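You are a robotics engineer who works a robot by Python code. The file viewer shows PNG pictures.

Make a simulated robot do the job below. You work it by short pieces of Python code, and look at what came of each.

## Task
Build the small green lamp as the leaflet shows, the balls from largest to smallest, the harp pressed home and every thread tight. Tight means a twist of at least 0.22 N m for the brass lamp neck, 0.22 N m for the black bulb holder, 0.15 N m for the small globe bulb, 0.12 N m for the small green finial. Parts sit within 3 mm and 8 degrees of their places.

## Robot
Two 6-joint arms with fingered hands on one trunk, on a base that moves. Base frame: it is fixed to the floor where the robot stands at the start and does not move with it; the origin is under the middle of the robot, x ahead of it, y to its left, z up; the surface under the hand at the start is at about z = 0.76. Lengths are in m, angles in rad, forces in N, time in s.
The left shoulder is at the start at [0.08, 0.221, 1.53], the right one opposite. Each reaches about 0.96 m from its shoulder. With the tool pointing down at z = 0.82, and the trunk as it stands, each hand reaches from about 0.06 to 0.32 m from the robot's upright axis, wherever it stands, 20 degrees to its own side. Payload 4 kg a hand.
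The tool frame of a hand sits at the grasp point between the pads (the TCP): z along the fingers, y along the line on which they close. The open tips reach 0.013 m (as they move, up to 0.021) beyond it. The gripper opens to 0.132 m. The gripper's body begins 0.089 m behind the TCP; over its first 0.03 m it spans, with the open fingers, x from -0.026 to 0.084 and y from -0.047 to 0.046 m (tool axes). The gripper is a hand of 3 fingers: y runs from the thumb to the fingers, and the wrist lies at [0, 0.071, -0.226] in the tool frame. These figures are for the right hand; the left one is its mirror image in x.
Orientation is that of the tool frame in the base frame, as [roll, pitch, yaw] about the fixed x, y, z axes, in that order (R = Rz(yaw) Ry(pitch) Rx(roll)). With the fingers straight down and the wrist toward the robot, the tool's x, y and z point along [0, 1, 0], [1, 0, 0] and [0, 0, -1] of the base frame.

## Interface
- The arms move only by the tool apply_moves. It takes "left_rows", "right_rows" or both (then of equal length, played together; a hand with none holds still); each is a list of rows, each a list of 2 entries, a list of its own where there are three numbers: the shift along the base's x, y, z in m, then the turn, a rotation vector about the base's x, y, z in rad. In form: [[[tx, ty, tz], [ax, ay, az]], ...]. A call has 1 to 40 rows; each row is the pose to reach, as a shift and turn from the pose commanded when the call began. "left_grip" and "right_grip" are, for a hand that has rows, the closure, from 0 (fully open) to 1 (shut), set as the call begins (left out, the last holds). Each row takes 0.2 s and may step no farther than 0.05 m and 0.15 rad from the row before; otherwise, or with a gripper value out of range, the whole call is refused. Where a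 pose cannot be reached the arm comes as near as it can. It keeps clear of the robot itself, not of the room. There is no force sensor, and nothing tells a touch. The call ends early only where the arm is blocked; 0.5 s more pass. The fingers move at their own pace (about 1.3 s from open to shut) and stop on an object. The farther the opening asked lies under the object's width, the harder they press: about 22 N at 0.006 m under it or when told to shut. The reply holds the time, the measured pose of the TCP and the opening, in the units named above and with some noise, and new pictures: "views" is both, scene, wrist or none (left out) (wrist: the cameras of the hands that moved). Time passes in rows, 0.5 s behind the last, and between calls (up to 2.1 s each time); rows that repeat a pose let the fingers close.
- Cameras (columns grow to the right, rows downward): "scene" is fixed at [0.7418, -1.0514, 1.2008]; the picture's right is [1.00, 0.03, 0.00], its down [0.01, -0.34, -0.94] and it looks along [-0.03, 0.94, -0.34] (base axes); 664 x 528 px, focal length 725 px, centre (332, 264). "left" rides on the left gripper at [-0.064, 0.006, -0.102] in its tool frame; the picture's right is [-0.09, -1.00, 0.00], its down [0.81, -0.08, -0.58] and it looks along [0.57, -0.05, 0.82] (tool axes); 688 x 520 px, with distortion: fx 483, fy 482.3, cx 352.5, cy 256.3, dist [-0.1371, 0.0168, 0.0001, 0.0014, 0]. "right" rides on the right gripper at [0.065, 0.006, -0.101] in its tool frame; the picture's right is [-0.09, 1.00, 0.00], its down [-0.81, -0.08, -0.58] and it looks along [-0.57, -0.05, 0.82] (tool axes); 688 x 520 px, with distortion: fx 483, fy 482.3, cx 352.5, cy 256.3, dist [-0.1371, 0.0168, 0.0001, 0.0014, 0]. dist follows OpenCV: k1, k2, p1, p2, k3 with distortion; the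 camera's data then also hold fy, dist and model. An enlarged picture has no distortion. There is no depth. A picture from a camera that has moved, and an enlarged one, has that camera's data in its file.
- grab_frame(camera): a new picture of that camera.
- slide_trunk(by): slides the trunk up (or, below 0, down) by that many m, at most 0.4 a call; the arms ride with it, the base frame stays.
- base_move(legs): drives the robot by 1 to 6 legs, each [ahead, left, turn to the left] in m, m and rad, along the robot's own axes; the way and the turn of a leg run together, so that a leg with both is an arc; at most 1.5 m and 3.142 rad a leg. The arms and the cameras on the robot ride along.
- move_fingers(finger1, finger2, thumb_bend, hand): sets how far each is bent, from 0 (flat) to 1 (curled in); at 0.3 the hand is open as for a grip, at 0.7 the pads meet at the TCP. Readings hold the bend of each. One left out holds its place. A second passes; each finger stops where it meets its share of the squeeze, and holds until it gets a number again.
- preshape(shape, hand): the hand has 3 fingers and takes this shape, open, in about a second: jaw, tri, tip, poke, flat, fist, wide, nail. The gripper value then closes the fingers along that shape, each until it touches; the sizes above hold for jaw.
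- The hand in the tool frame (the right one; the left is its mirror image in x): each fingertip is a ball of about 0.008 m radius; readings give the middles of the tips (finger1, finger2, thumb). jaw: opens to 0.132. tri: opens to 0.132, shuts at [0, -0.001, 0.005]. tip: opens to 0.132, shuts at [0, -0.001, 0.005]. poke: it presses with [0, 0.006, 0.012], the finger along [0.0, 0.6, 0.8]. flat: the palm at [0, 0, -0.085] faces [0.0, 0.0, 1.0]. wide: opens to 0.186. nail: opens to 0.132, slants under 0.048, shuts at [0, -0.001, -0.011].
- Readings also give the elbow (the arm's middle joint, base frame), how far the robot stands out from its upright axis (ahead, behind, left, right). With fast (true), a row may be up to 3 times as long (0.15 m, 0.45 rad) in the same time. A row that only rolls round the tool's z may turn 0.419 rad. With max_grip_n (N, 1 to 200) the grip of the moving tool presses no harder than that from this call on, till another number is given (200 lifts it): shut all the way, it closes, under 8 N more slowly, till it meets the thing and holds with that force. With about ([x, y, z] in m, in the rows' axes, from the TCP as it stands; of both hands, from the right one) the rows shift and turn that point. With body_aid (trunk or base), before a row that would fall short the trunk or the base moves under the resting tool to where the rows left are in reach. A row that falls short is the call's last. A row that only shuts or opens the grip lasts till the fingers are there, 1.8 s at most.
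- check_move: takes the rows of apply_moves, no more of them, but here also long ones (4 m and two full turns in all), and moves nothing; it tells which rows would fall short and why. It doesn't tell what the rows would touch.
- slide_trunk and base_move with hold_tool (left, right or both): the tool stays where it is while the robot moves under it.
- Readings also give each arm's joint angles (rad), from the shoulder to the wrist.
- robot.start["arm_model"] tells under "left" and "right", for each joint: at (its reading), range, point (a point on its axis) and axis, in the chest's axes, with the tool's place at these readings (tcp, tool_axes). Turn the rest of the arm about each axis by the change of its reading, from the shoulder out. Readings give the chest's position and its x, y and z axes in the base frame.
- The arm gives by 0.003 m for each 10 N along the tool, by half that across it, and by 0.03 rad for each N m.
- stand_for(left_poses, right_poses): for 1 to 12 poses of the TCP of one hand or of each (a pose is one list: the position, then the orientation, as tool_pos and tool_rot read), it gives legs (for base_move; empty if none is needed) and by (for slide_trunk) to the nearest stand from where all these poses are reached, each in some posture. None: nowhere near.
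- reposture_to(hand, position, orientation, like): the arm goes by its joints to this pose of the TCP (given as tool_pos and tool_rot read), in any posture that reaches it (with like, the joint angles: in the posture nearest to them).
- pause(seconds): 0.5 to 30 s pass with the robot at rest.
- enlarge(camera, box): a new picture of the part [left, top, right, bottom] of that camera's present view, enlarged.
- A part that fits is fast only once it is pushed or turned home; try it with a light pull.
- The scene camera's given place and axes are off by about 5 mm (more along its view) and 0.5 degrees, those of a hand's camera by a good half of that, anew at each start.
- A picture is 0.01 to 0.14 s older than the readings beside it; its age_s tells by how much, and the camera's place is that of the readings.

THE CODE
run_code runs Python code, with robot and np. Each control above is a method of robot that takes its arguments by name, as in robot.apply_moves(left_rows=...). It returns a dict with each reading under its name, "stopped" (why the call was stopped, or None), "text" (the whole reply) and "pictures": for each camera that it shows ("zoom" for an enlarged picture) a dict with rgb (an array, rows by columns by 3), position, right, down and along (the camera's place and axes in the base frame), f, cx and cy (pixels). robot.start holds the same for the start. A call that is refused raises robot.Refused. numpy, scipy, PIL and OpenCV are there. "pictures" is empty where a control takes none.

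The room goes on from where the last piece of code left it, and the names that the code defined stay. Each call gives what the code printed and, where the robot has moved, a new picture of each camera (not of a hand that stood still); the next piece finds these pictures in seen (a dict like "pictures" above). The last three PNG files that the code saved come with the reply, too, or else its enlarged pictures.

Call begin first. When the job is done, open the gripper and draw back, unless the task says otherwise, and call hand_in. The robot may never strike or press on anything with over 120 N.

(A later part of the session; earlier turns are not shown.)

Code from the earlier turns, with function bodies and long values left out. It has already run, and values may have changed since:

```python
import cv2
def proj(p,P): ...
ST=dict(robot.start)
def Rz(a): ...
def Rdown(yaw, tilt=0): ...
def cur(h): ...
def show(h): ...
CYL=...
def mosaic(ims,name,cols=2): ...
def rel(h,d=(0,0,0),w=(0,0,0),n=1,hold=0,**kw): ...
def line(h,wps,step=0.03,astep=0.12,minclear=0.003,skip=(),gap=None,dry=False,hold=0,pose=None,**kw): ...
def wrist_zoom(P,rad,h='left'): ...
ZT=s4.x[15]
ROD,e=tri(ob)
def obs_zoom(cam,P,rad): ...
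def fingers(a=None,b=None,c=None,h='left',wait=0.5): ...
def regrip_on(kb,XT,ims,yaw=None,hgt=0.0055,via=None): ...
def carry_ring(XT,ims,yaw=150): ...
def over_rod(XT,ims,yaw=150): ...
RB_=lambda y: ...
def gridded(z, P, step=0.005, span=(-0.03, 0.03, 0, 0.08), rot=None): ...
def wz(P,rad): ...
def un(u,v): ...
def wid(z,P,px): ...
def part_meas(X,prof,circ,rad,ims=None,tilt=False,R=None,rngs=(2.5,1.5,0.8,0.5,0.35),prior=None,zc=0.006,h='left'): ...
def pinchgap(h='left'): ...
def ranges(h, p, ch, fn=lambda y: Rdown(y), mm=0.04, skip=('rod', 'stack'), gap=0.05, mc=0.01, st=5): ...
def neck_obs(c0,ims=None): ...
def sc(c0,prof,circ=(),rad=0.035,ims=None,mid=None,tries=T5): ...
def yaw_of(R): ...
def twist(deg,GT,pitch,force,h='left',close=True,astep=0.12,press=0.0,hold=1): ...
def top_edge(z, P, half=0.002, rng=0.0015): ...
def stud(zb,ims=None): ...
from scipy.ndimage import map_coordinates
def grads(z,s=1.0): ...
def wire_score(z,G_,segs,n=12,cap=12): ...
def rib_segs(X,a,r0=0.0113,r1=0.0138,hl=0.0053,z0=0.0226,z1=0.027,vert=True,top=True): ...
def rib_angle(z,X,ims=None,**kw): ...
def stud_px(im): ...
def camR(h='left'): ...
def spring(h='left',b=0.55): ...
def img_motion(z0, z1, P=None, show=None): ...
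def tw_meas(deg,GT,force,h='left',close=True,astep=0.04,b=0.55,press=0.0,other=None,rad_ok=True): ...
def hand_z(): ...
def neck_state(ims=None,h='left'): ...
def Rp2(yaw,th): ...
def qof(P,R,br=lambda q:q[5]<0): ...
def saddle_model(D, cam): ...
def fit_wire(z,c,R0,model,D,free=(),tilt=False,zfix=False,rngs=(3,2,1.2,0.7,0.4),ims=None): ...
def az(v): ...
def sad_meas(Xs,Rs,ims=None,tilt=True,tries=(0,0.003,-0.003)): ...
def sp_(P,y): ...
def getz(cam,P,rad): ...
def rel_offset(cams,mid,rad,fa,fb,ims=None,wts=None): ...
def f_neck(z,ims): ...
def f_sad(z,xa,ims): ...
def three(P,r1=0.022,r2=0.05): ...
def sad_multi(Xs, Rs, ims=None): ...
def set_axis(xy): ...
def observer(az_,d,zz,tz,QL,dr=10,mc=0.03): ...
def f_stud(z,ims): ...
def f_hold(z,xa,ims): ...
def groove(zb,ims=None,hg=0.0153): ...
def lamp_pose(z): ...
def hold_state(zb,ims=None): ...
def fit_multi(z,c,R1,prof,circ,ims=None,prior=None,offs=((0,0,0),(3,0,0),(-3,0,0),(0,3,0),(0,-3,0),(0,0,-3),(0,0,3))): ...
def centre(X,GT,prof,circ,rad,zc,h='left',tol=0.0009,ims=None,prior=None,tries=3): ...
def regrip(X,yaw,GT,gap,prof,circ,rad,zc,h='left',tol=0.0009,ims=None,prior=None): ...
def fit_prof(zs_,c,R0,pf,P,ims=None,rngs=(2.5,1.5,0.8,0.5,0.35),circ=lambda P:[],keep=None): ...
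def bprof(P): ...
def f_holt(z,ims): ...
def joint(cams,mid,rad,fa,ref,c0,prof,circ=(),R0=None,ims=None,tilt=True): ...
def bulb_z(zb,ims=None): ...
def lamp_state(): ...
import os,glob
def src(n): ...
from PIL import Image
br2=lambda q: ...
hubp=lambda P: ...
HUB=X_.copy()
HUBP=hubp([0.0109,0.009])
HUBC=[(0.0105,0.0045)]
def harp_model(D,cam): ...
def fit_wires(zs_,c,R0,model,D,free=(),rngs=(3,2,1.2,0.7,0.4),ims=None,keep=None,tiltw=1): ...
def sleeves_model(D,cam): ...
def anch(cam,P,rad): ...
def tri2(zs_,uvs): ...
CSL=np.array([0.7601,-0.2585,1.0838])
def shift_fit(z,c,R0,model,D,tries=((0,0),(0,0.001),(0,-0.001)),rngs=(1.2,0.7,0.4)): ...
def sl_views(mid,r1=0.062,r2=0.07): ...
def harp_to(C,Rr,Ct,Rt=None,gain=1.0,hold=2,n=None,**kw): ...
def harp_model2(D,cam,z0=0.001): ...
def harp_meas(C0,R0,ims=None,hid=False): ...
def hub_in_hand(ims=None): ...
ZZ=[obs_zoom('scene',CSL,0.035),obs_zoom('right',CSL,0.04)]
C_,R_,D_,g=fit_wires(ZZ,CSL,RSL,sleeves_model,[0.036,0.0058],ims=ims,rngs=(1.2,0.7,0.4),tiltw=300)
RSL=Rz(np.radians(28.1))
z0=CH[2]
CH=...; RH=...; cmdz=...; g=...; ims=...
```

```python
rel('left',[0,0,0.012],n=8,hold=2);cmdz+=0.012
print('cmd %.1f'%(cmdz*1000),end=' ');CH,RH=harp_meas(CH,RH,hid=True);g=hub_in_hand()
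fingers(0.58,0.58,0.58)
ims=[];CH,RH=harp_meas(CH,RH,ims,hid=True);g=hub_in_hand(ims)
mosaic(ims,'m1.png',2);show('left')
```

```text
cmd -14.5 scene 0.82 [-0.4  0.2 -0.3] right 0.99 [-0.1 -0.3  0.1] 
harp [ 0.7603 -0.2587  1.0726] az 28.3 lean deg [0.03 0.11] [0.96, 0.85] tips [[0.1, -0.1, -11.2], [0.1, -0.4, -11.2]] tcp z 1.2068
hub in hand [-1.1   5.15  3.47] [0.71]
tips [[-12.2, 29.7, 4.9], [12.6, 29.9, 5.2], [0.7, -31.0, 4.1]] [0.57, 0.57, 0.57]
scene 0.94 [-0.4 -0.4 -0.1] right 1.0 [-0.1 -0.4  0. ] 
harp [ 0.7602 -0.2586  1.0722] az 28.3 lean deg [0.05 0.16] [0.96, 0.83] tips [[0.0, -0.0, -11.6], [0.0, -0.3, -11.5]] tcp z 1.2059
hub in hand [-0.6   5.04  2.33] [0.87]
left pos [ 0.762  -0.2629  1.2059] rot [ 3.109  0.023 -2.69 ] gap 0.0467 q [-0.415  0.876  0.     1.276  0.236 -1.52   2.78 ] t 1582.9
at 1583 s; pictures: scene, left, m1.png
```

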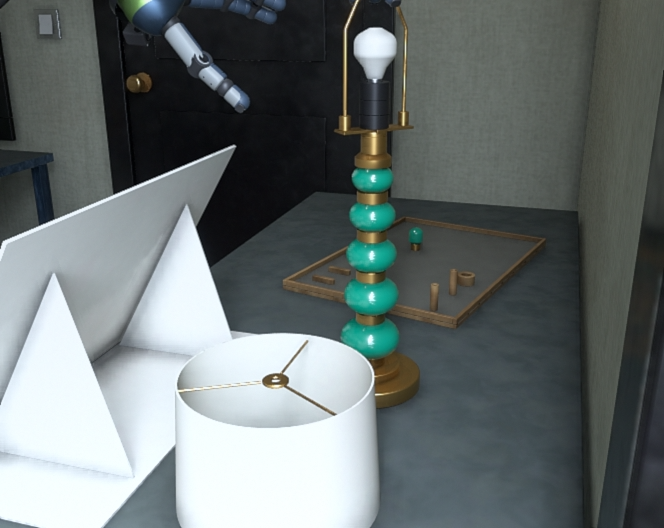

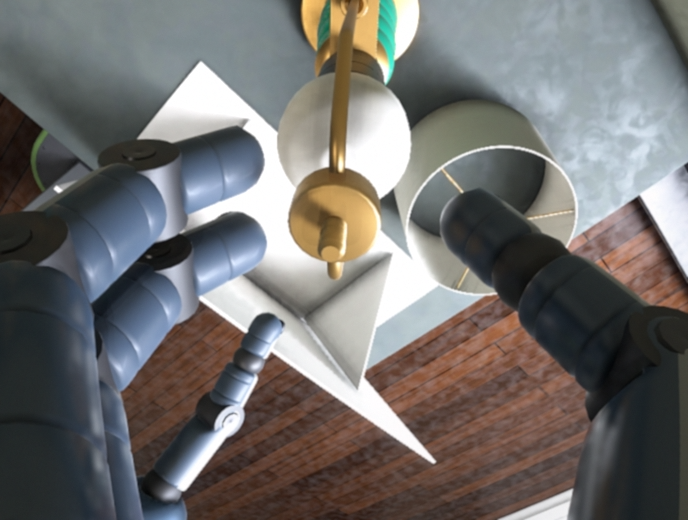

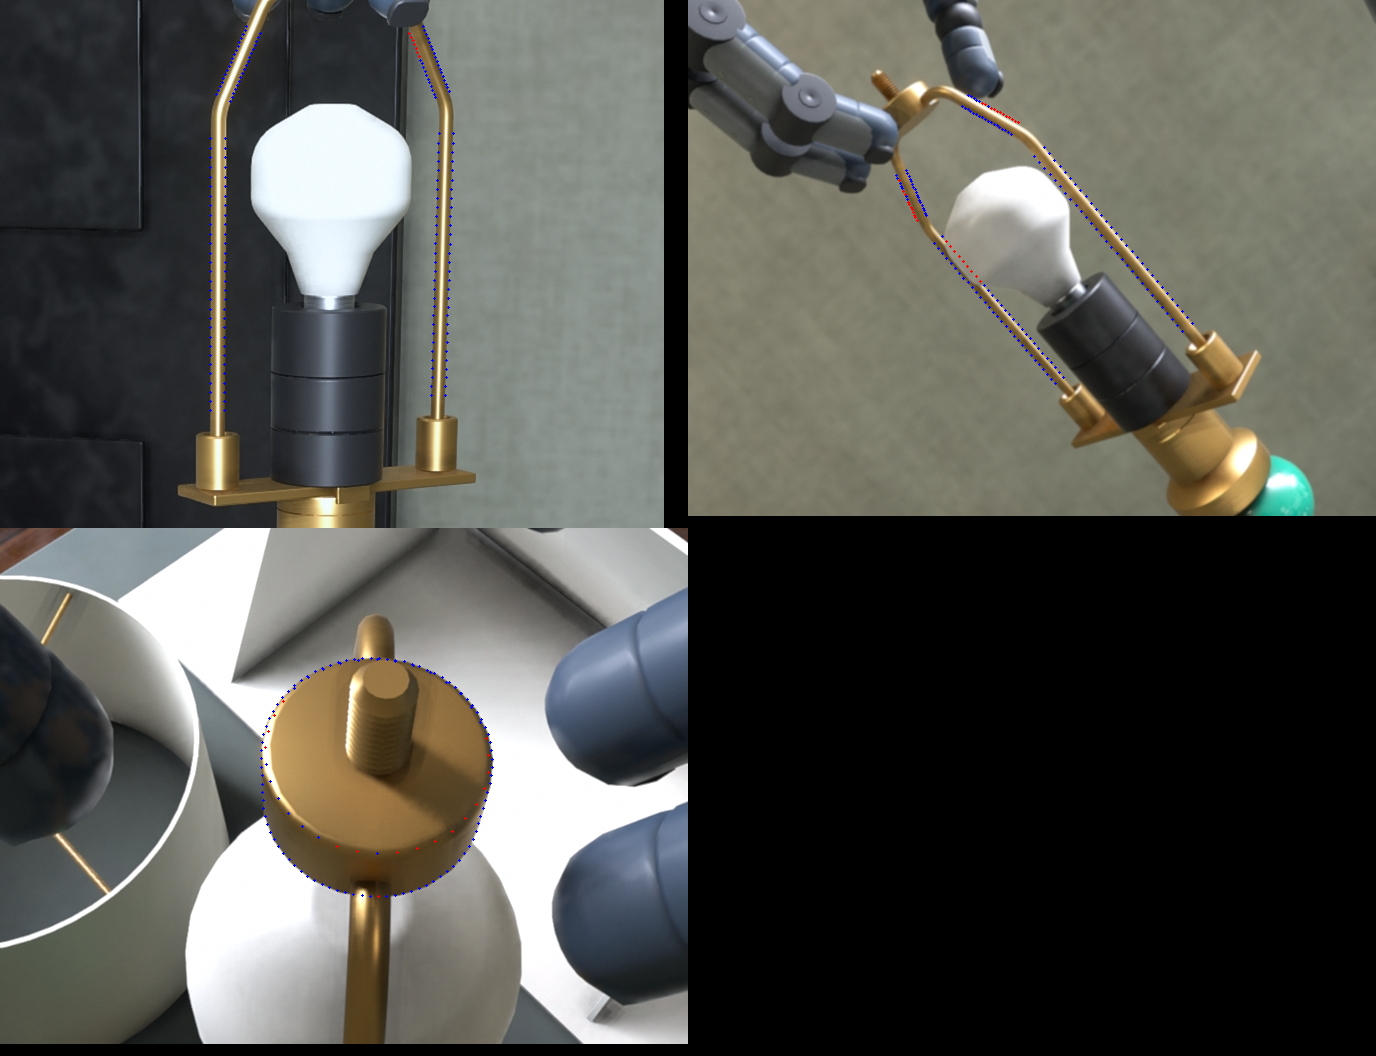

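```python
p,R=cur('left');HUBL=p+R@g;print(HUBL)
RL=Rdown(np.radians(118.3));GU2=np.array([-0.0003,0.003,0.005])
line('left',[(HUBL-RL@GU2,RL)],hold=2,step=0.004,astep=0.02,skip=('bulbL',))
HUBL=centre(HUBL,GU2,HUBP,HUBC,0.025,0.0,tol=0.0007);print(HUBL)
rel('left',[0,0,0],hold=6,grip=1.0,max_grip_n=6)
CH,RH=harp_meas(CH,RH,hid=True);g=hub_in_hand()
for k in range(2):
    rel('left',[0,0,0.0015],n=2,hold=2)
    CH,RH=harp_meas(CH,RH,hid=True);g=hub_in_hand()
    if CH[2]>1.0735: break
```

```text
[ 0.7604 -0.258   1.2038]
line 3 clear (0.079, 'holderL') margin 0.18 arms 0.078
grip off [-0.4  0.5 -0.3] [0.87] 1 [ 0.7603 -0.2569  1.2037]
scene 0.94 [-0.4 -0.4 -0.1] right 0.97 [-0.1 -0.3  0.1] 
harp [ 0.7602 -0.2587  1.0718] az 28.3 lean deg [0.12 0.04] [0.91, 0.93] tips [[-0.0, -0.0, -12.0], [-0.0, -0.3, -11.9]] tcp z 1.2080
hub in hand [-0.71  3.03  4.44] [0.73]
scene 0.94 [-0.3 -0.4 -0.1] right 0.97 [-0.1 -0.3 -0. ] 
harp [ 0.7601 -0.2586  1.0721] az 28.3 lean deg [-0.02  0.13] [0.95, 0.86] tips [[-0.0, 0.1, -11.7], [-0.0, -0.2, -11.7]] tcp z 1.2093
hub in hand [-1.03  2.62  5.18] [0.7]
scene 0.94 [-0.4 -0.4 -0.1] right 0.99 [-0.1 -0.4 -0. ] 
harp [ 0.7602 -0.2586  1.0725] az 28.4 lean deg [0.01 0.17] [0.93, 0.89] tips [[-0.0, 0.0, -11.4], [0.0, -0.4, -11.3]] tcp z 1.2093
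hub in hand [-1.08  2.53  6.29] [0.66]
at 1588 s; pictures: scene, left, 3111_zoom.png, 3113_zoom.png, 3115_zoom.png
```

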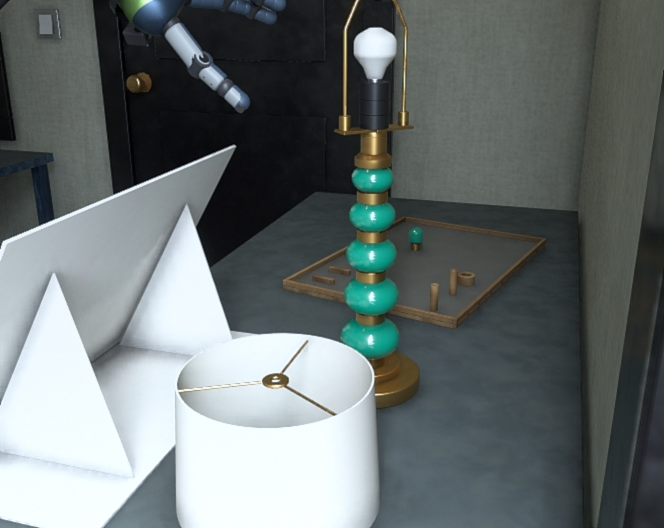

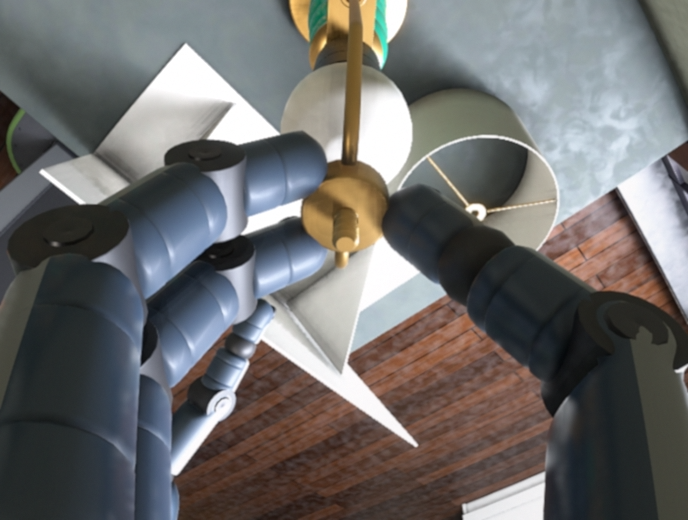

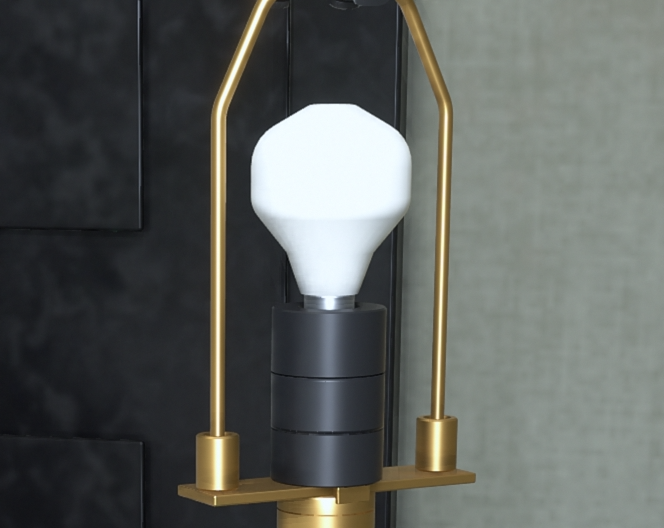

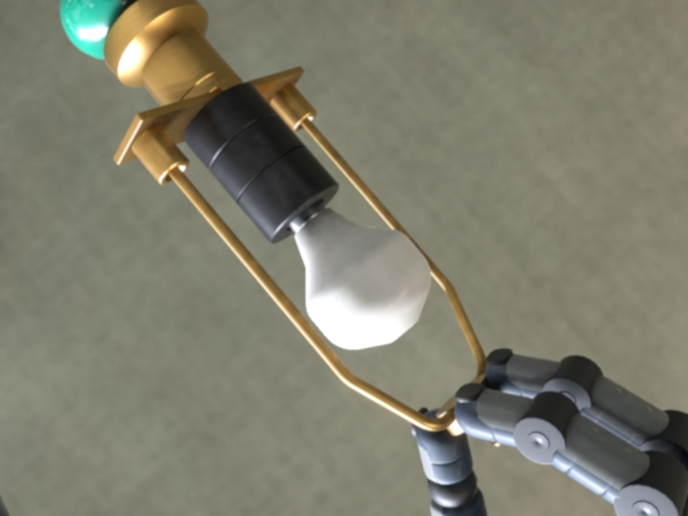

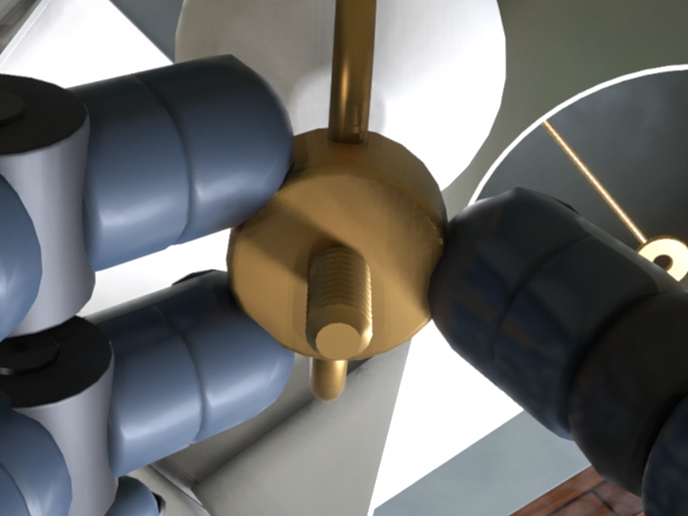

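```python
rel('left',[0,0,-0.002],n=2,hold=1)
rel('left',[0,0,0],hold=3,grip=1.0,max_grip_n=200)
rel('left',[0,0,-0.008],n=6,hold=3)
CH,RH=harp_meas(CH,RH,hid=True);g=hub_in_hand()
rel('left',[0,0,0.0065],n=4,hold=2)
fingers(0.55,0.55,0.55)
CH,RH=harp_meas(CH,RH,hid=True);g=hub_in_hand();p,R=cur('left');HUBL=p+R@g;print(HUBL)
rel('left',[0,0,0.05],n=4,hold=2)
ims=[];CH,RH=harp_meas(CH,RH,ims,hid=True)
ims+=[np.rot90(obs_zoom('right',HUBL,0.025)['rgb'],2),np.rot90(wrist_zoom(HUBL,0.025)['rgb'],2)]
mosaic(ims,'m1.png',2)
```

```text
scene 0.79 [-0.5  0.2 -0.3] right 0.81 [-0.1 -0.5 -0. ] 
harp [ 0.7603 -0.2585  1.0724] az 28.9 lean deg [0.06 0.24] [0.99, 0.82] tips [[0.2, 0.4, -11.4], [0.2, -0.6, -11.3]] tcp z 1.2088
hub in hand [-1.16  3.11  4.61] [0.63]
tips [[-11.2, 33.1, 4.8], [12.2, 31.9, 5.3], [0.4, -33.8, 4.3]] [0.55, 0.55, 0.55]
scene 0.65 [-0.7  0.2 -0.3] right 0.79 [-0.1 -0.3  0. ] 
harp [ 0.7604 -0.2587  1.072 ] az 28.9 lean deg [0.12 0.15] [0.94, 0.92] tips [[0.2, 0.2, -11.8], [0.2, -0.8, -11.7]] tcp z 1.2077
hub in hand [-1.01  2.99  4.94] [0.89]
[ 0.7602 -0.2582  1.2027]
scene 0.63 [-0.7 -0.1 -0.3] right 0.82 [-0.1 -0.3 -0. ] 
harp [ 0.7605 -0.2587  1.0725] az 29.0 lean deg [0.08 0.19] [0.95, 0.9] tips [[0.2, 0.2, -11.3], [0.2, -0.9, -11.2]] tcp z 1.2581
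at 1596 s; pictures: scene, left, m1.png
```

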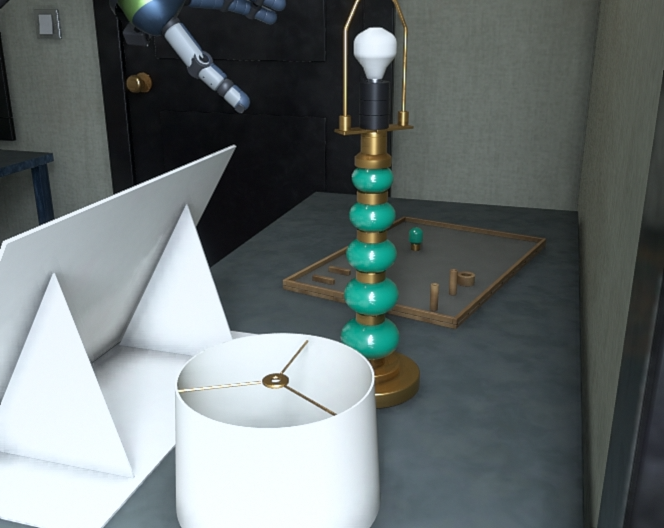

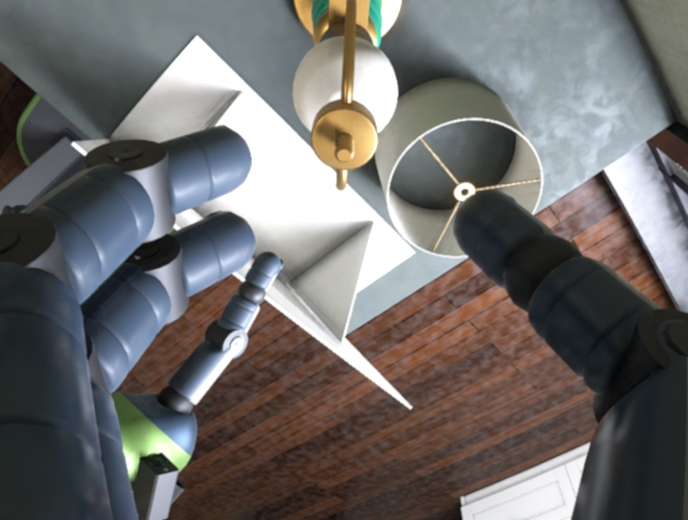

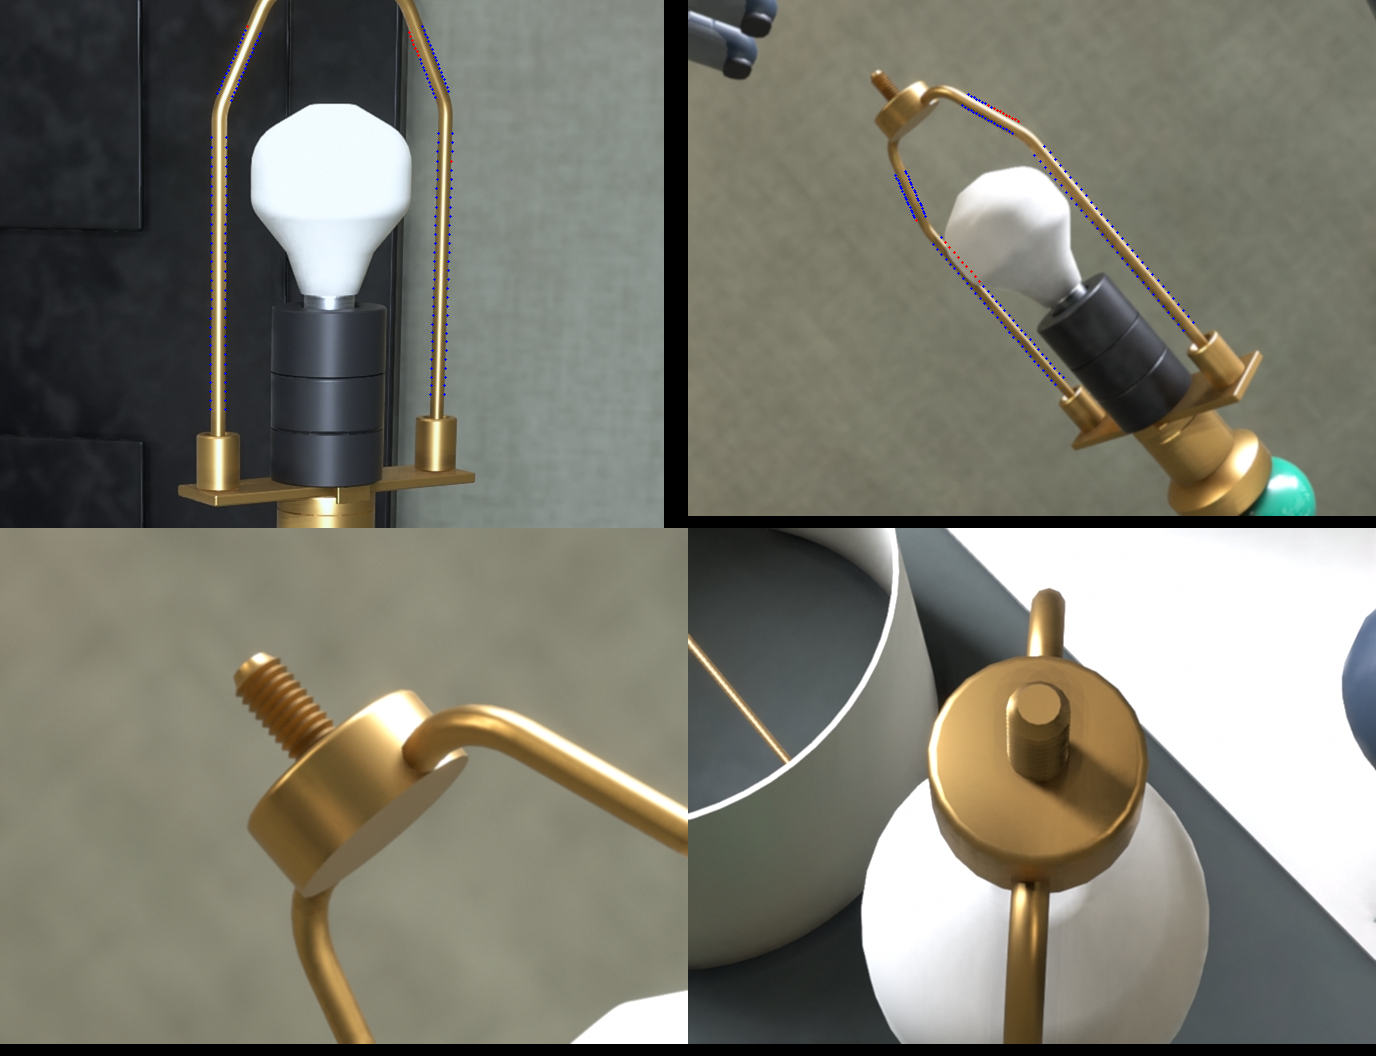

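```python
fs=sorted(glob.glob('*_zoom.png'),key=lambda s:int(s.split('_')[0]));print(len(fs),fs[-5:],os.getcwd())
if not fs:
    print(glob.glob('**/*zoom*',recursive=True)[-10:])
ref=obs_zoom('scene',np.r_[ROD[:2],1.137],0.073)['rgb'].astype(float)
L_=[]
for f_ in fs[-140:]:
    a=np.array(Image.open(f_).convert('RGB')).astype(float)
    if a.shape==ref.shape:
        d=np.abs(a-ref)[200:,:150].mean()
        if d<6: L_.append((f_,a))
print([f for f,a in L_])
```

```text
0 [] /workdir/runs/start0
['pics/331_zoom.png', 'pics/346_zoom.json', 'pics/031_zoom.png', 'pics/935_zoom.json', 'pics/545_zoom.json', 'pics/2645_zoom.png', 'pics/1538_zoom.png', 'pics/2327_zoom.png', 'pics/1166_zoom.png', 'pics/1578_zoom.png']
[]
at 1596 s; pictures: 3146_zoom.png
```

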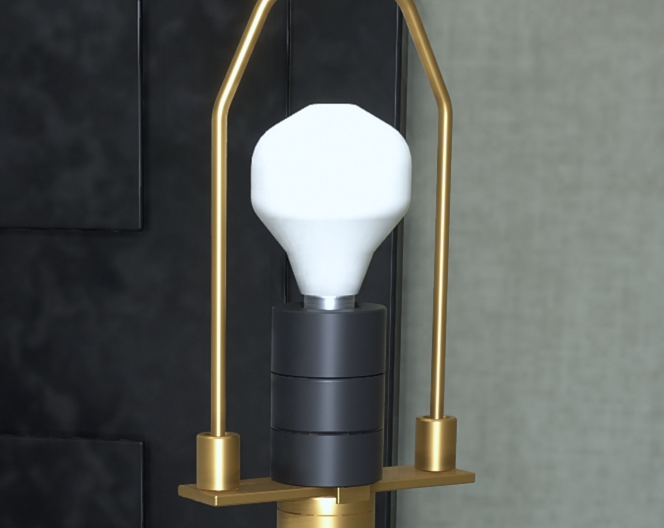

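```python
fs=sorted(glob.glob('pics/*_zoom.png'),key=lambda s:int(os.path.basename(s).split('_')[0]))
L_=[]
for f_ in fs[-140:]:
    a=np.array(Image.open(f_).convert('RGB')).astype(float)
    if a.shape==ref.shape:
        d=np.abs(a-ref)[200:,:150].mean()
        if d<4: L_.append((f_,a))
print(len(L_),[f[5:9] for f,a in L_])
A0=np.mean([a for f,a in L_[:6]],0);A1=np.mean([a for f,a in L_[-4:]],0)
crop=lambda A:cv2.resize(A[90:528,235:435],None,fx=2.2,fy=2.2,interpolation=cv2.INTER_CUBIC)
gm=lambda A:np.clip(255*(A.clip(0,255)/255)**0.6,0,255).astype(np.uint8)
D_=np.clip(128+(A1-A0)*6,0,255)
Image.fromarray(np.hstack([gm(crop(A0)),gm(crop(A1)),crop(D_).clip(0,255).astype(np.uint8)])).save('m1.png')
```

```text
36 ['2880', '2884', '2889', '2894', '2898', '2903', '2911', '2918', '2925', '2933', '2940', '2947', '2956', '2963', '2970', '2977', '2985', '2992', '2999', '3006', '3025', '3032', '3039', '3046', '3053', '3060', '3067', '3075', '3083', '3097', '3104', '3111', '3121', '3130', '3137', '3146']
at 1596 s; pictures: m1.png
```

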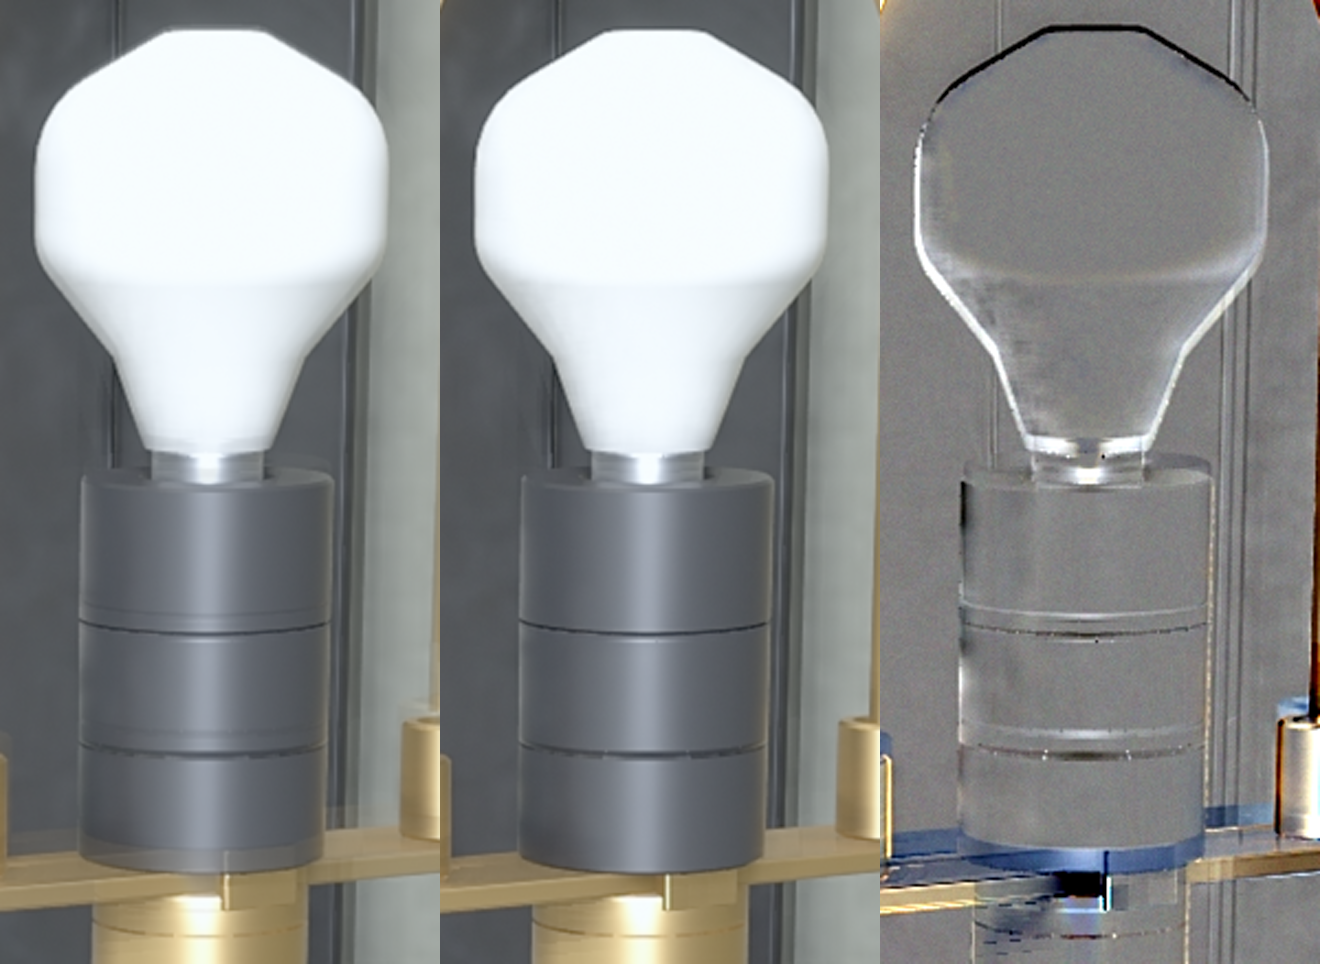

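```python
A0=np.mean([a for f,a in L_[1:7]],0);A1=np.mean([a for f,a in L_[-3:]],0)
D_=np.clip(128+(A1-A0)*6,0,255)
Image.fromarray(np.hstack([gm(crop(A0)),gm(crop(A1)),crop(D_).clip(0,255).astype(np.uint8)])).save('m1.png')
```

```text
at 1596 s; pictures: m1.png
```

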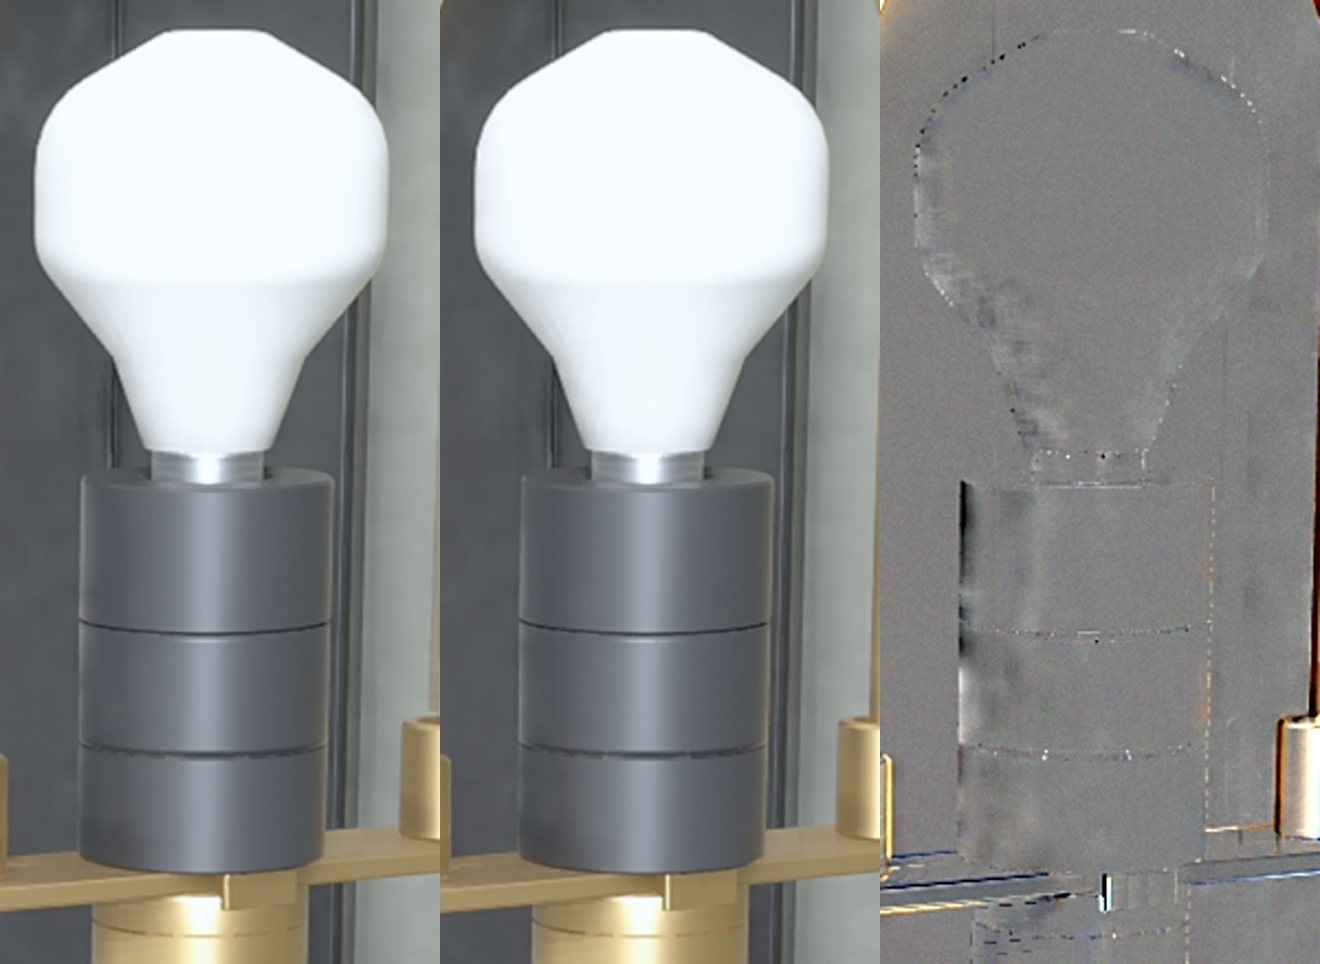

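```python
import json
def match_old(z,n=400):
    out=[]
    for f_ in fs[-n:]:
        j=json.load(open(f_[:-4]+'.json'))
        out.append((f_,j))
    return out
print(json.load(open(fs[-1][:-4]+'.json')))
zb_=obs_zoom('scene',np.r_[ROD[:2],0.79],0.06)['rgb'].astype(float)
zt_=obs_zoom('scene',HUB-[0,0,0.05],0.09)['rgb'].astype(float)
res_=[]
for tgt_ in(zb_,zt_):
    best=[]
    for f_ in fs[-200:]:
        a=np.array(Image.open(f_).convert('RGB')).astype(float)
        if a.shape==tgt_.shape: best.append((np.median(np.abs(a-tgt_)),f_))
    best.sort();print(best[:3]);res_.append(np.array(Image.open(best[0][1]).convert('RGB')).astype(float))
df=lambda a,b:np.clip(128+(a-b)*6,0,255).astype(np.uint8)
mosaic([zb_.astype(np.uint8),df(zb_,res_[0]),zt_.astype(np.uint8),df(zt_,res_[1])],'m1.png',2)
```

```text
{'position': [0.7418, -1.0514, 1.2008], 'right': [0.9996, 0.0292, 0.0], 'down': [0.0099, -0.339, -0.9407], 'along': [-0.0275, 0.9403, -0.3392], 'f': 2721.0, 'cx': 168.8, 'cy': 990.4, 'age_s': 0.101}
[(np.float64(1.0), 'pics/3020_zoom.png'), (np.float64(47.0), 'pics/2797_zoom.png'), (np.float64(50.0), 'pics/2837_zoom.png')]
[(np.float64(3.0), 'pics/2842_zoom.png'), (np.float64(9.0), 'pics/2813_zoom.png'), (np.float64(12.0), 'pics/2837_zoom.png')]
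at 1596 s; pictures: m1.png
```

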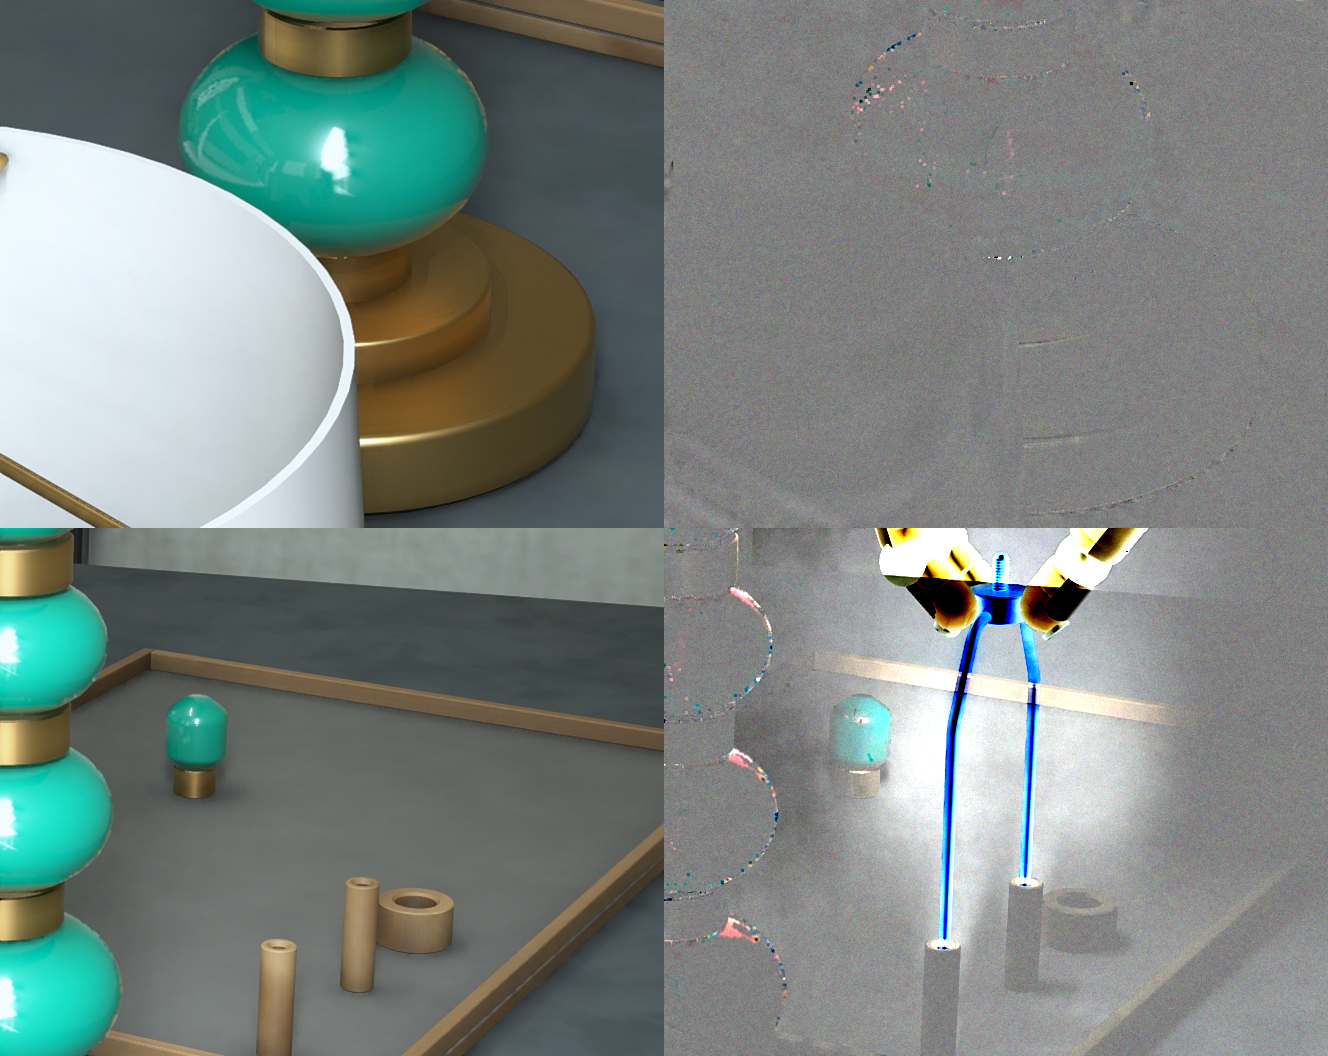

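```python
zB=obs_zoom('scene',np.r_[ROD[:2],0.79],0.06)
def rim_prof(rgb,z,c,r,angs,w=4):
    a=cv2.GaussianBlur(rgb.astype(np.float32),(0,0),0.8)
    P=lambda rr:np.c_[c[0]+rr*np.cos(angs),c[1]+rr*np.sin(angs),np.full(len(angs),c[2])]
    uv=proj(z,P(r));d=proj(z,P(r+1e-4))-uv;sc=np.linalg.norm(d,axis=1)*1e4/1000
    t=np.linspace(-w,w,33);xy=uv[:,None,:]+d[:,None,:]/np.linalg.norm(d,axis=1)[:,None,None]*t[None,:,None]-0.5
    return np.stack([map_coordinates(a[...,k],[xy[...,1],xy[...,0]],order=3) for k in range(3)],-1),t,sc
print(CYL['base'],ZT)
angs=np.radians(np.arange(-82,70,0.25))
ims=[]
for rgb in(res_[0],zB['rgb']):
    S,t,sc_=rim_prof(rgb,zB,np.r_[ROD[:2],0.762],0.055,angs,14);ims.append(np.clip(S.transpose(1,0,2)*2,0,255))
ims.append(np.clip(128+(ims[1]-ims[0])*6,0,255))
for rgb in(res_[0],zB['rgb']):
    S,t,sc_=rim_prof(rgb,zB,np.r_[ROD[:2],0.777],0.055,angs,14);ims.append(np.clip(S.transpose(1,0,2)*1.2,0,255))
ims.append(np.clip(128+(ims[4]-ims[3])*8,0,255))
Image.fromarray(cv2.resize(np.vstack(ims).astype(np.uint8),None,fx=2,fy=4,interpolation=cv2.INTER_LINEAR)).save('m1.png')
```

```text
[np.float64(0.759331375433816), np.float64(-0.25853824875365045), 0.058, 0.777] 0.7672598927784795
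at 1596 s; pictures: m1.png
```

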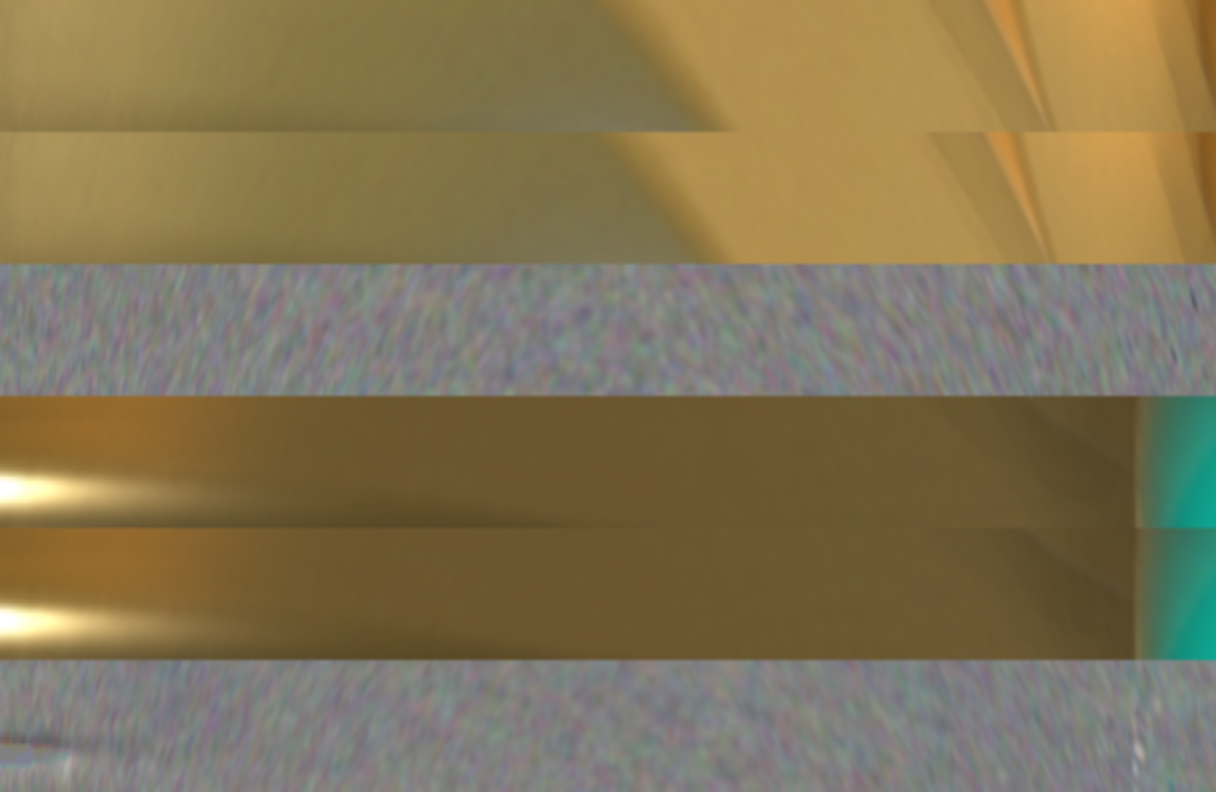

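```python
def edge_r(rgb,z,c,r,angs,w):
    S,t,sc=rim_prof(rgb,z,c,r,angs,w);ch=S[...,0]-S[...,2]   # brass against grey table
    lo=ch[:,-3:].mean(1,keepdims=True);hi=ch[:,:3].mean(1,keepdims=True)
    f=((ch-lo)/(hi-lo)).mean(1)*2*w-w
    return f/sc,(hi-lo)[:,0]
import matplotlib;matplotlib.use('Agg');import matplotlib.pyplot as plt
fig,axs=plt.subplots(4,1,figsize=(12,9))
for j,(zz_,a0,a1) in enumerate(((0.760,-82,-15),(0.7765,5,50))):
    angs=np.radians(np.arange(a0,a1,0.2));c=np.r_[ROD[:2],zz_];rr_=np.full(len(angs),0.06)
    for w in(14,8,4,3):
        e,k=edge_r(zB['rgb'],zB,c,rr_,angs,w);rr_=np.polyval(np.polyfit(angs,rr_+np.clip(e,-5,5)/1000,4),angs)
    print(rr_[::40],k[::40])
    e0,_=edge_r(res_[0],zB,c,rr_,angs,3);e1,_=edge_r(zB['rgb'],zB,c,rr_,angs,3);sm=lambda e:np.convolve(e,np.ones(5)/5,'same')
    axs[2*j].plot(np.degrees(angs),sm(e0),np.degrees(angs),sm(e1));axs[2*j+1].plot(np.degrees(angs),sm(e1-e0));axs[2*j+1].grid()
fig.savefig('m1.png')
```

```text
Traceback (most recent call last):
  File "code262", line 7, in <module>
    import matplotlib;matplotlib.use('Agg');import matplotlib.pyplot as plt
    ^^^^^^^^^^^^^^^^^
ModuleNotFoundError: No module named 'matplotlib'
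at 1596 s; pictures: none, as the robot has not moved
```

```python
def plot(x,ys,W=1200,H=230):
    im=np.full((H,W,3),255,np.uint8);lo=min(np.percentile(y,1) for y in ys);hi=max(np.percentile(y,99) for y in ys);m=(hi-lo)*0.1;lo-=m;hi+=m
    X=(x-x[0])/(x[-1]-x[0])*(W-1)
    for v in np.arange(np.ceil(x[0]/5)*5,x[-1],5): u=int((v-x[0])/(x[-1]-x[0])*(W-1));cv2.line(im,(u,0),(u,H),(220,220,220));cv2.putText(im,'%d'%v,(u,H-4),0,0.4,(0,0,0))
    if lo<0<hi: v=int(hi/(hi-lo)*H);cv2.line(im,(0,v),(W,v),(200,200,200))
    for y,c in zip(ys,[(255,0,0),(0,0,255),(0,150,0),(0,0,0)]): cv2.polylines(im,[np.c_[X,(hi-y)/(hi-lo)*H].astype(np.int32)],False,c,1,cv2.LINE_AA)
    cv2.putText(im,'%.3f..%.3f'%(lo,hi),(5,15),0,0.5,(0,0,0));return im
pl=[];RRS=[]
for j,(zz_,a0,a1) in enumerate(((0.760,-82,-15),(0.7765,5,50))):
    angs=np.radians(np.arange(a0,a1,0.2));c=np.r_[ROD[:2],zz_];rr_=np.full(len(angs),0.06)
    for w in(14,8,4,3):
        e,k=edge_r(zB['rgb'],zB,c,rr_,angs,w);rr_=np.polyval(np.polyfit(angs,rr_+np.clip(e,-5,5)/1000,4),angs)
    print(rr_[::40],k[::40]);RRS.append((c,rr_,angs))
    e0,_=edge_r(res_[0],zB,c,rr_,angs,3);e1,_=edge_r(zB['rgb'],zB,c,rr_,angs,3);sm=lambda e:np.convolve(e,np.ones(5)/5,'same')
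    pl+=[plot(np.degrees(angs),[sm(e0),sm(e1)]),plot(np.degrees(angs),[sm(e1-e0)])]
Image.fromarray(np.vstack(pl)).save('m1.png')
```

```text
[0.0585 0.0586 0.0587 0.0587 0.0588 0.059  0.0591 0.0593 0.0596] [38.6886 38.5407 37.7918 33.2933 31.2725 28.732  29.5487 28.6453 26.7586]
[0.0601 0.0605 0.0609 0.0614 0.062  0.0625] [53.3036 55.7283 55.629  53.7154 53.49   52.8652]
at 1596 s; pictures: m1.png
```

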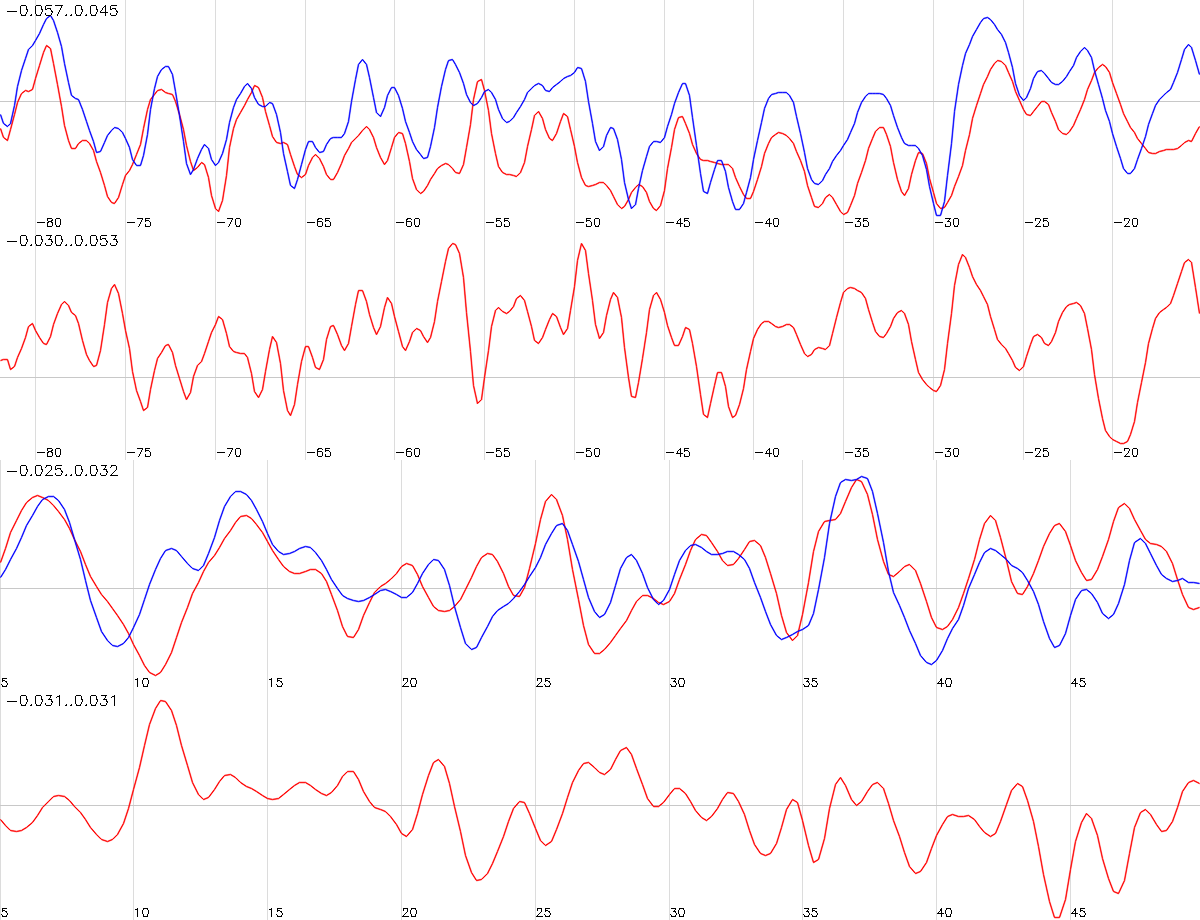

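```python
def base_phase(rgb,N=64):
    out=[]
    for c,rr_,angs in RRS:
        e,_=edge_r(rgb,zB,c,rr_,angs,3);x=angs-angs.mean();A=np.c_[np.cos(N*angs),np.sin(N*angs),np.ones(len(x)),x,x**2,x**3];k=np.linalg.lstsq(A,e,rcond=None)[0]
        out+=[round(float(np.degrees(np.arctan2(k[1],k[0]))/N),2),round(float(np.hypot(k[0],k[1])),3)]
    return out
print('old',base_phase(res_[0]))
for i in range(4): print('new',base_phase(obs_zoom('scene',np.r_[ROD[:2],0.79],0.06)['rgb']))
# older zooms of the base
for f_ in fs:
    j=json.load(open(f_[:-4]+'.json'))
    if abs(j['position'][1]+1.0514)<1e-3 and j['f']>1800:
        d=np.r_[ROD[:2]+[0.04,-0.04],0.762]-j['position'];u=j['cx']+j['f']*(d@j['right'])/(d@j['along']);v=j['cy']+j['f']*(d@j['down'])/(d@j['along'])
        if 0<u<664 and 0<v<528: print(f_,j['f'],end='; ')
Image.fromarray(zB['rgb']).save('m1.png')
```

```text
old [0.67, 0.009, 2.78, 0.007]
new [0.64, 0.016, -2.8, 0.008]
new [0.5, 0.014, 2.8, 0.008]
new [0.64, 0.016, 2.6, 0.006]
new [0.62, 0.014, 2.55, 0.01]
pics/453_zoom.png 3829.8; pics/1872_zoom.png 3822.4; pics/3020_zoom.png 3822.4;
at 1596 s; pictures: m1.png
```

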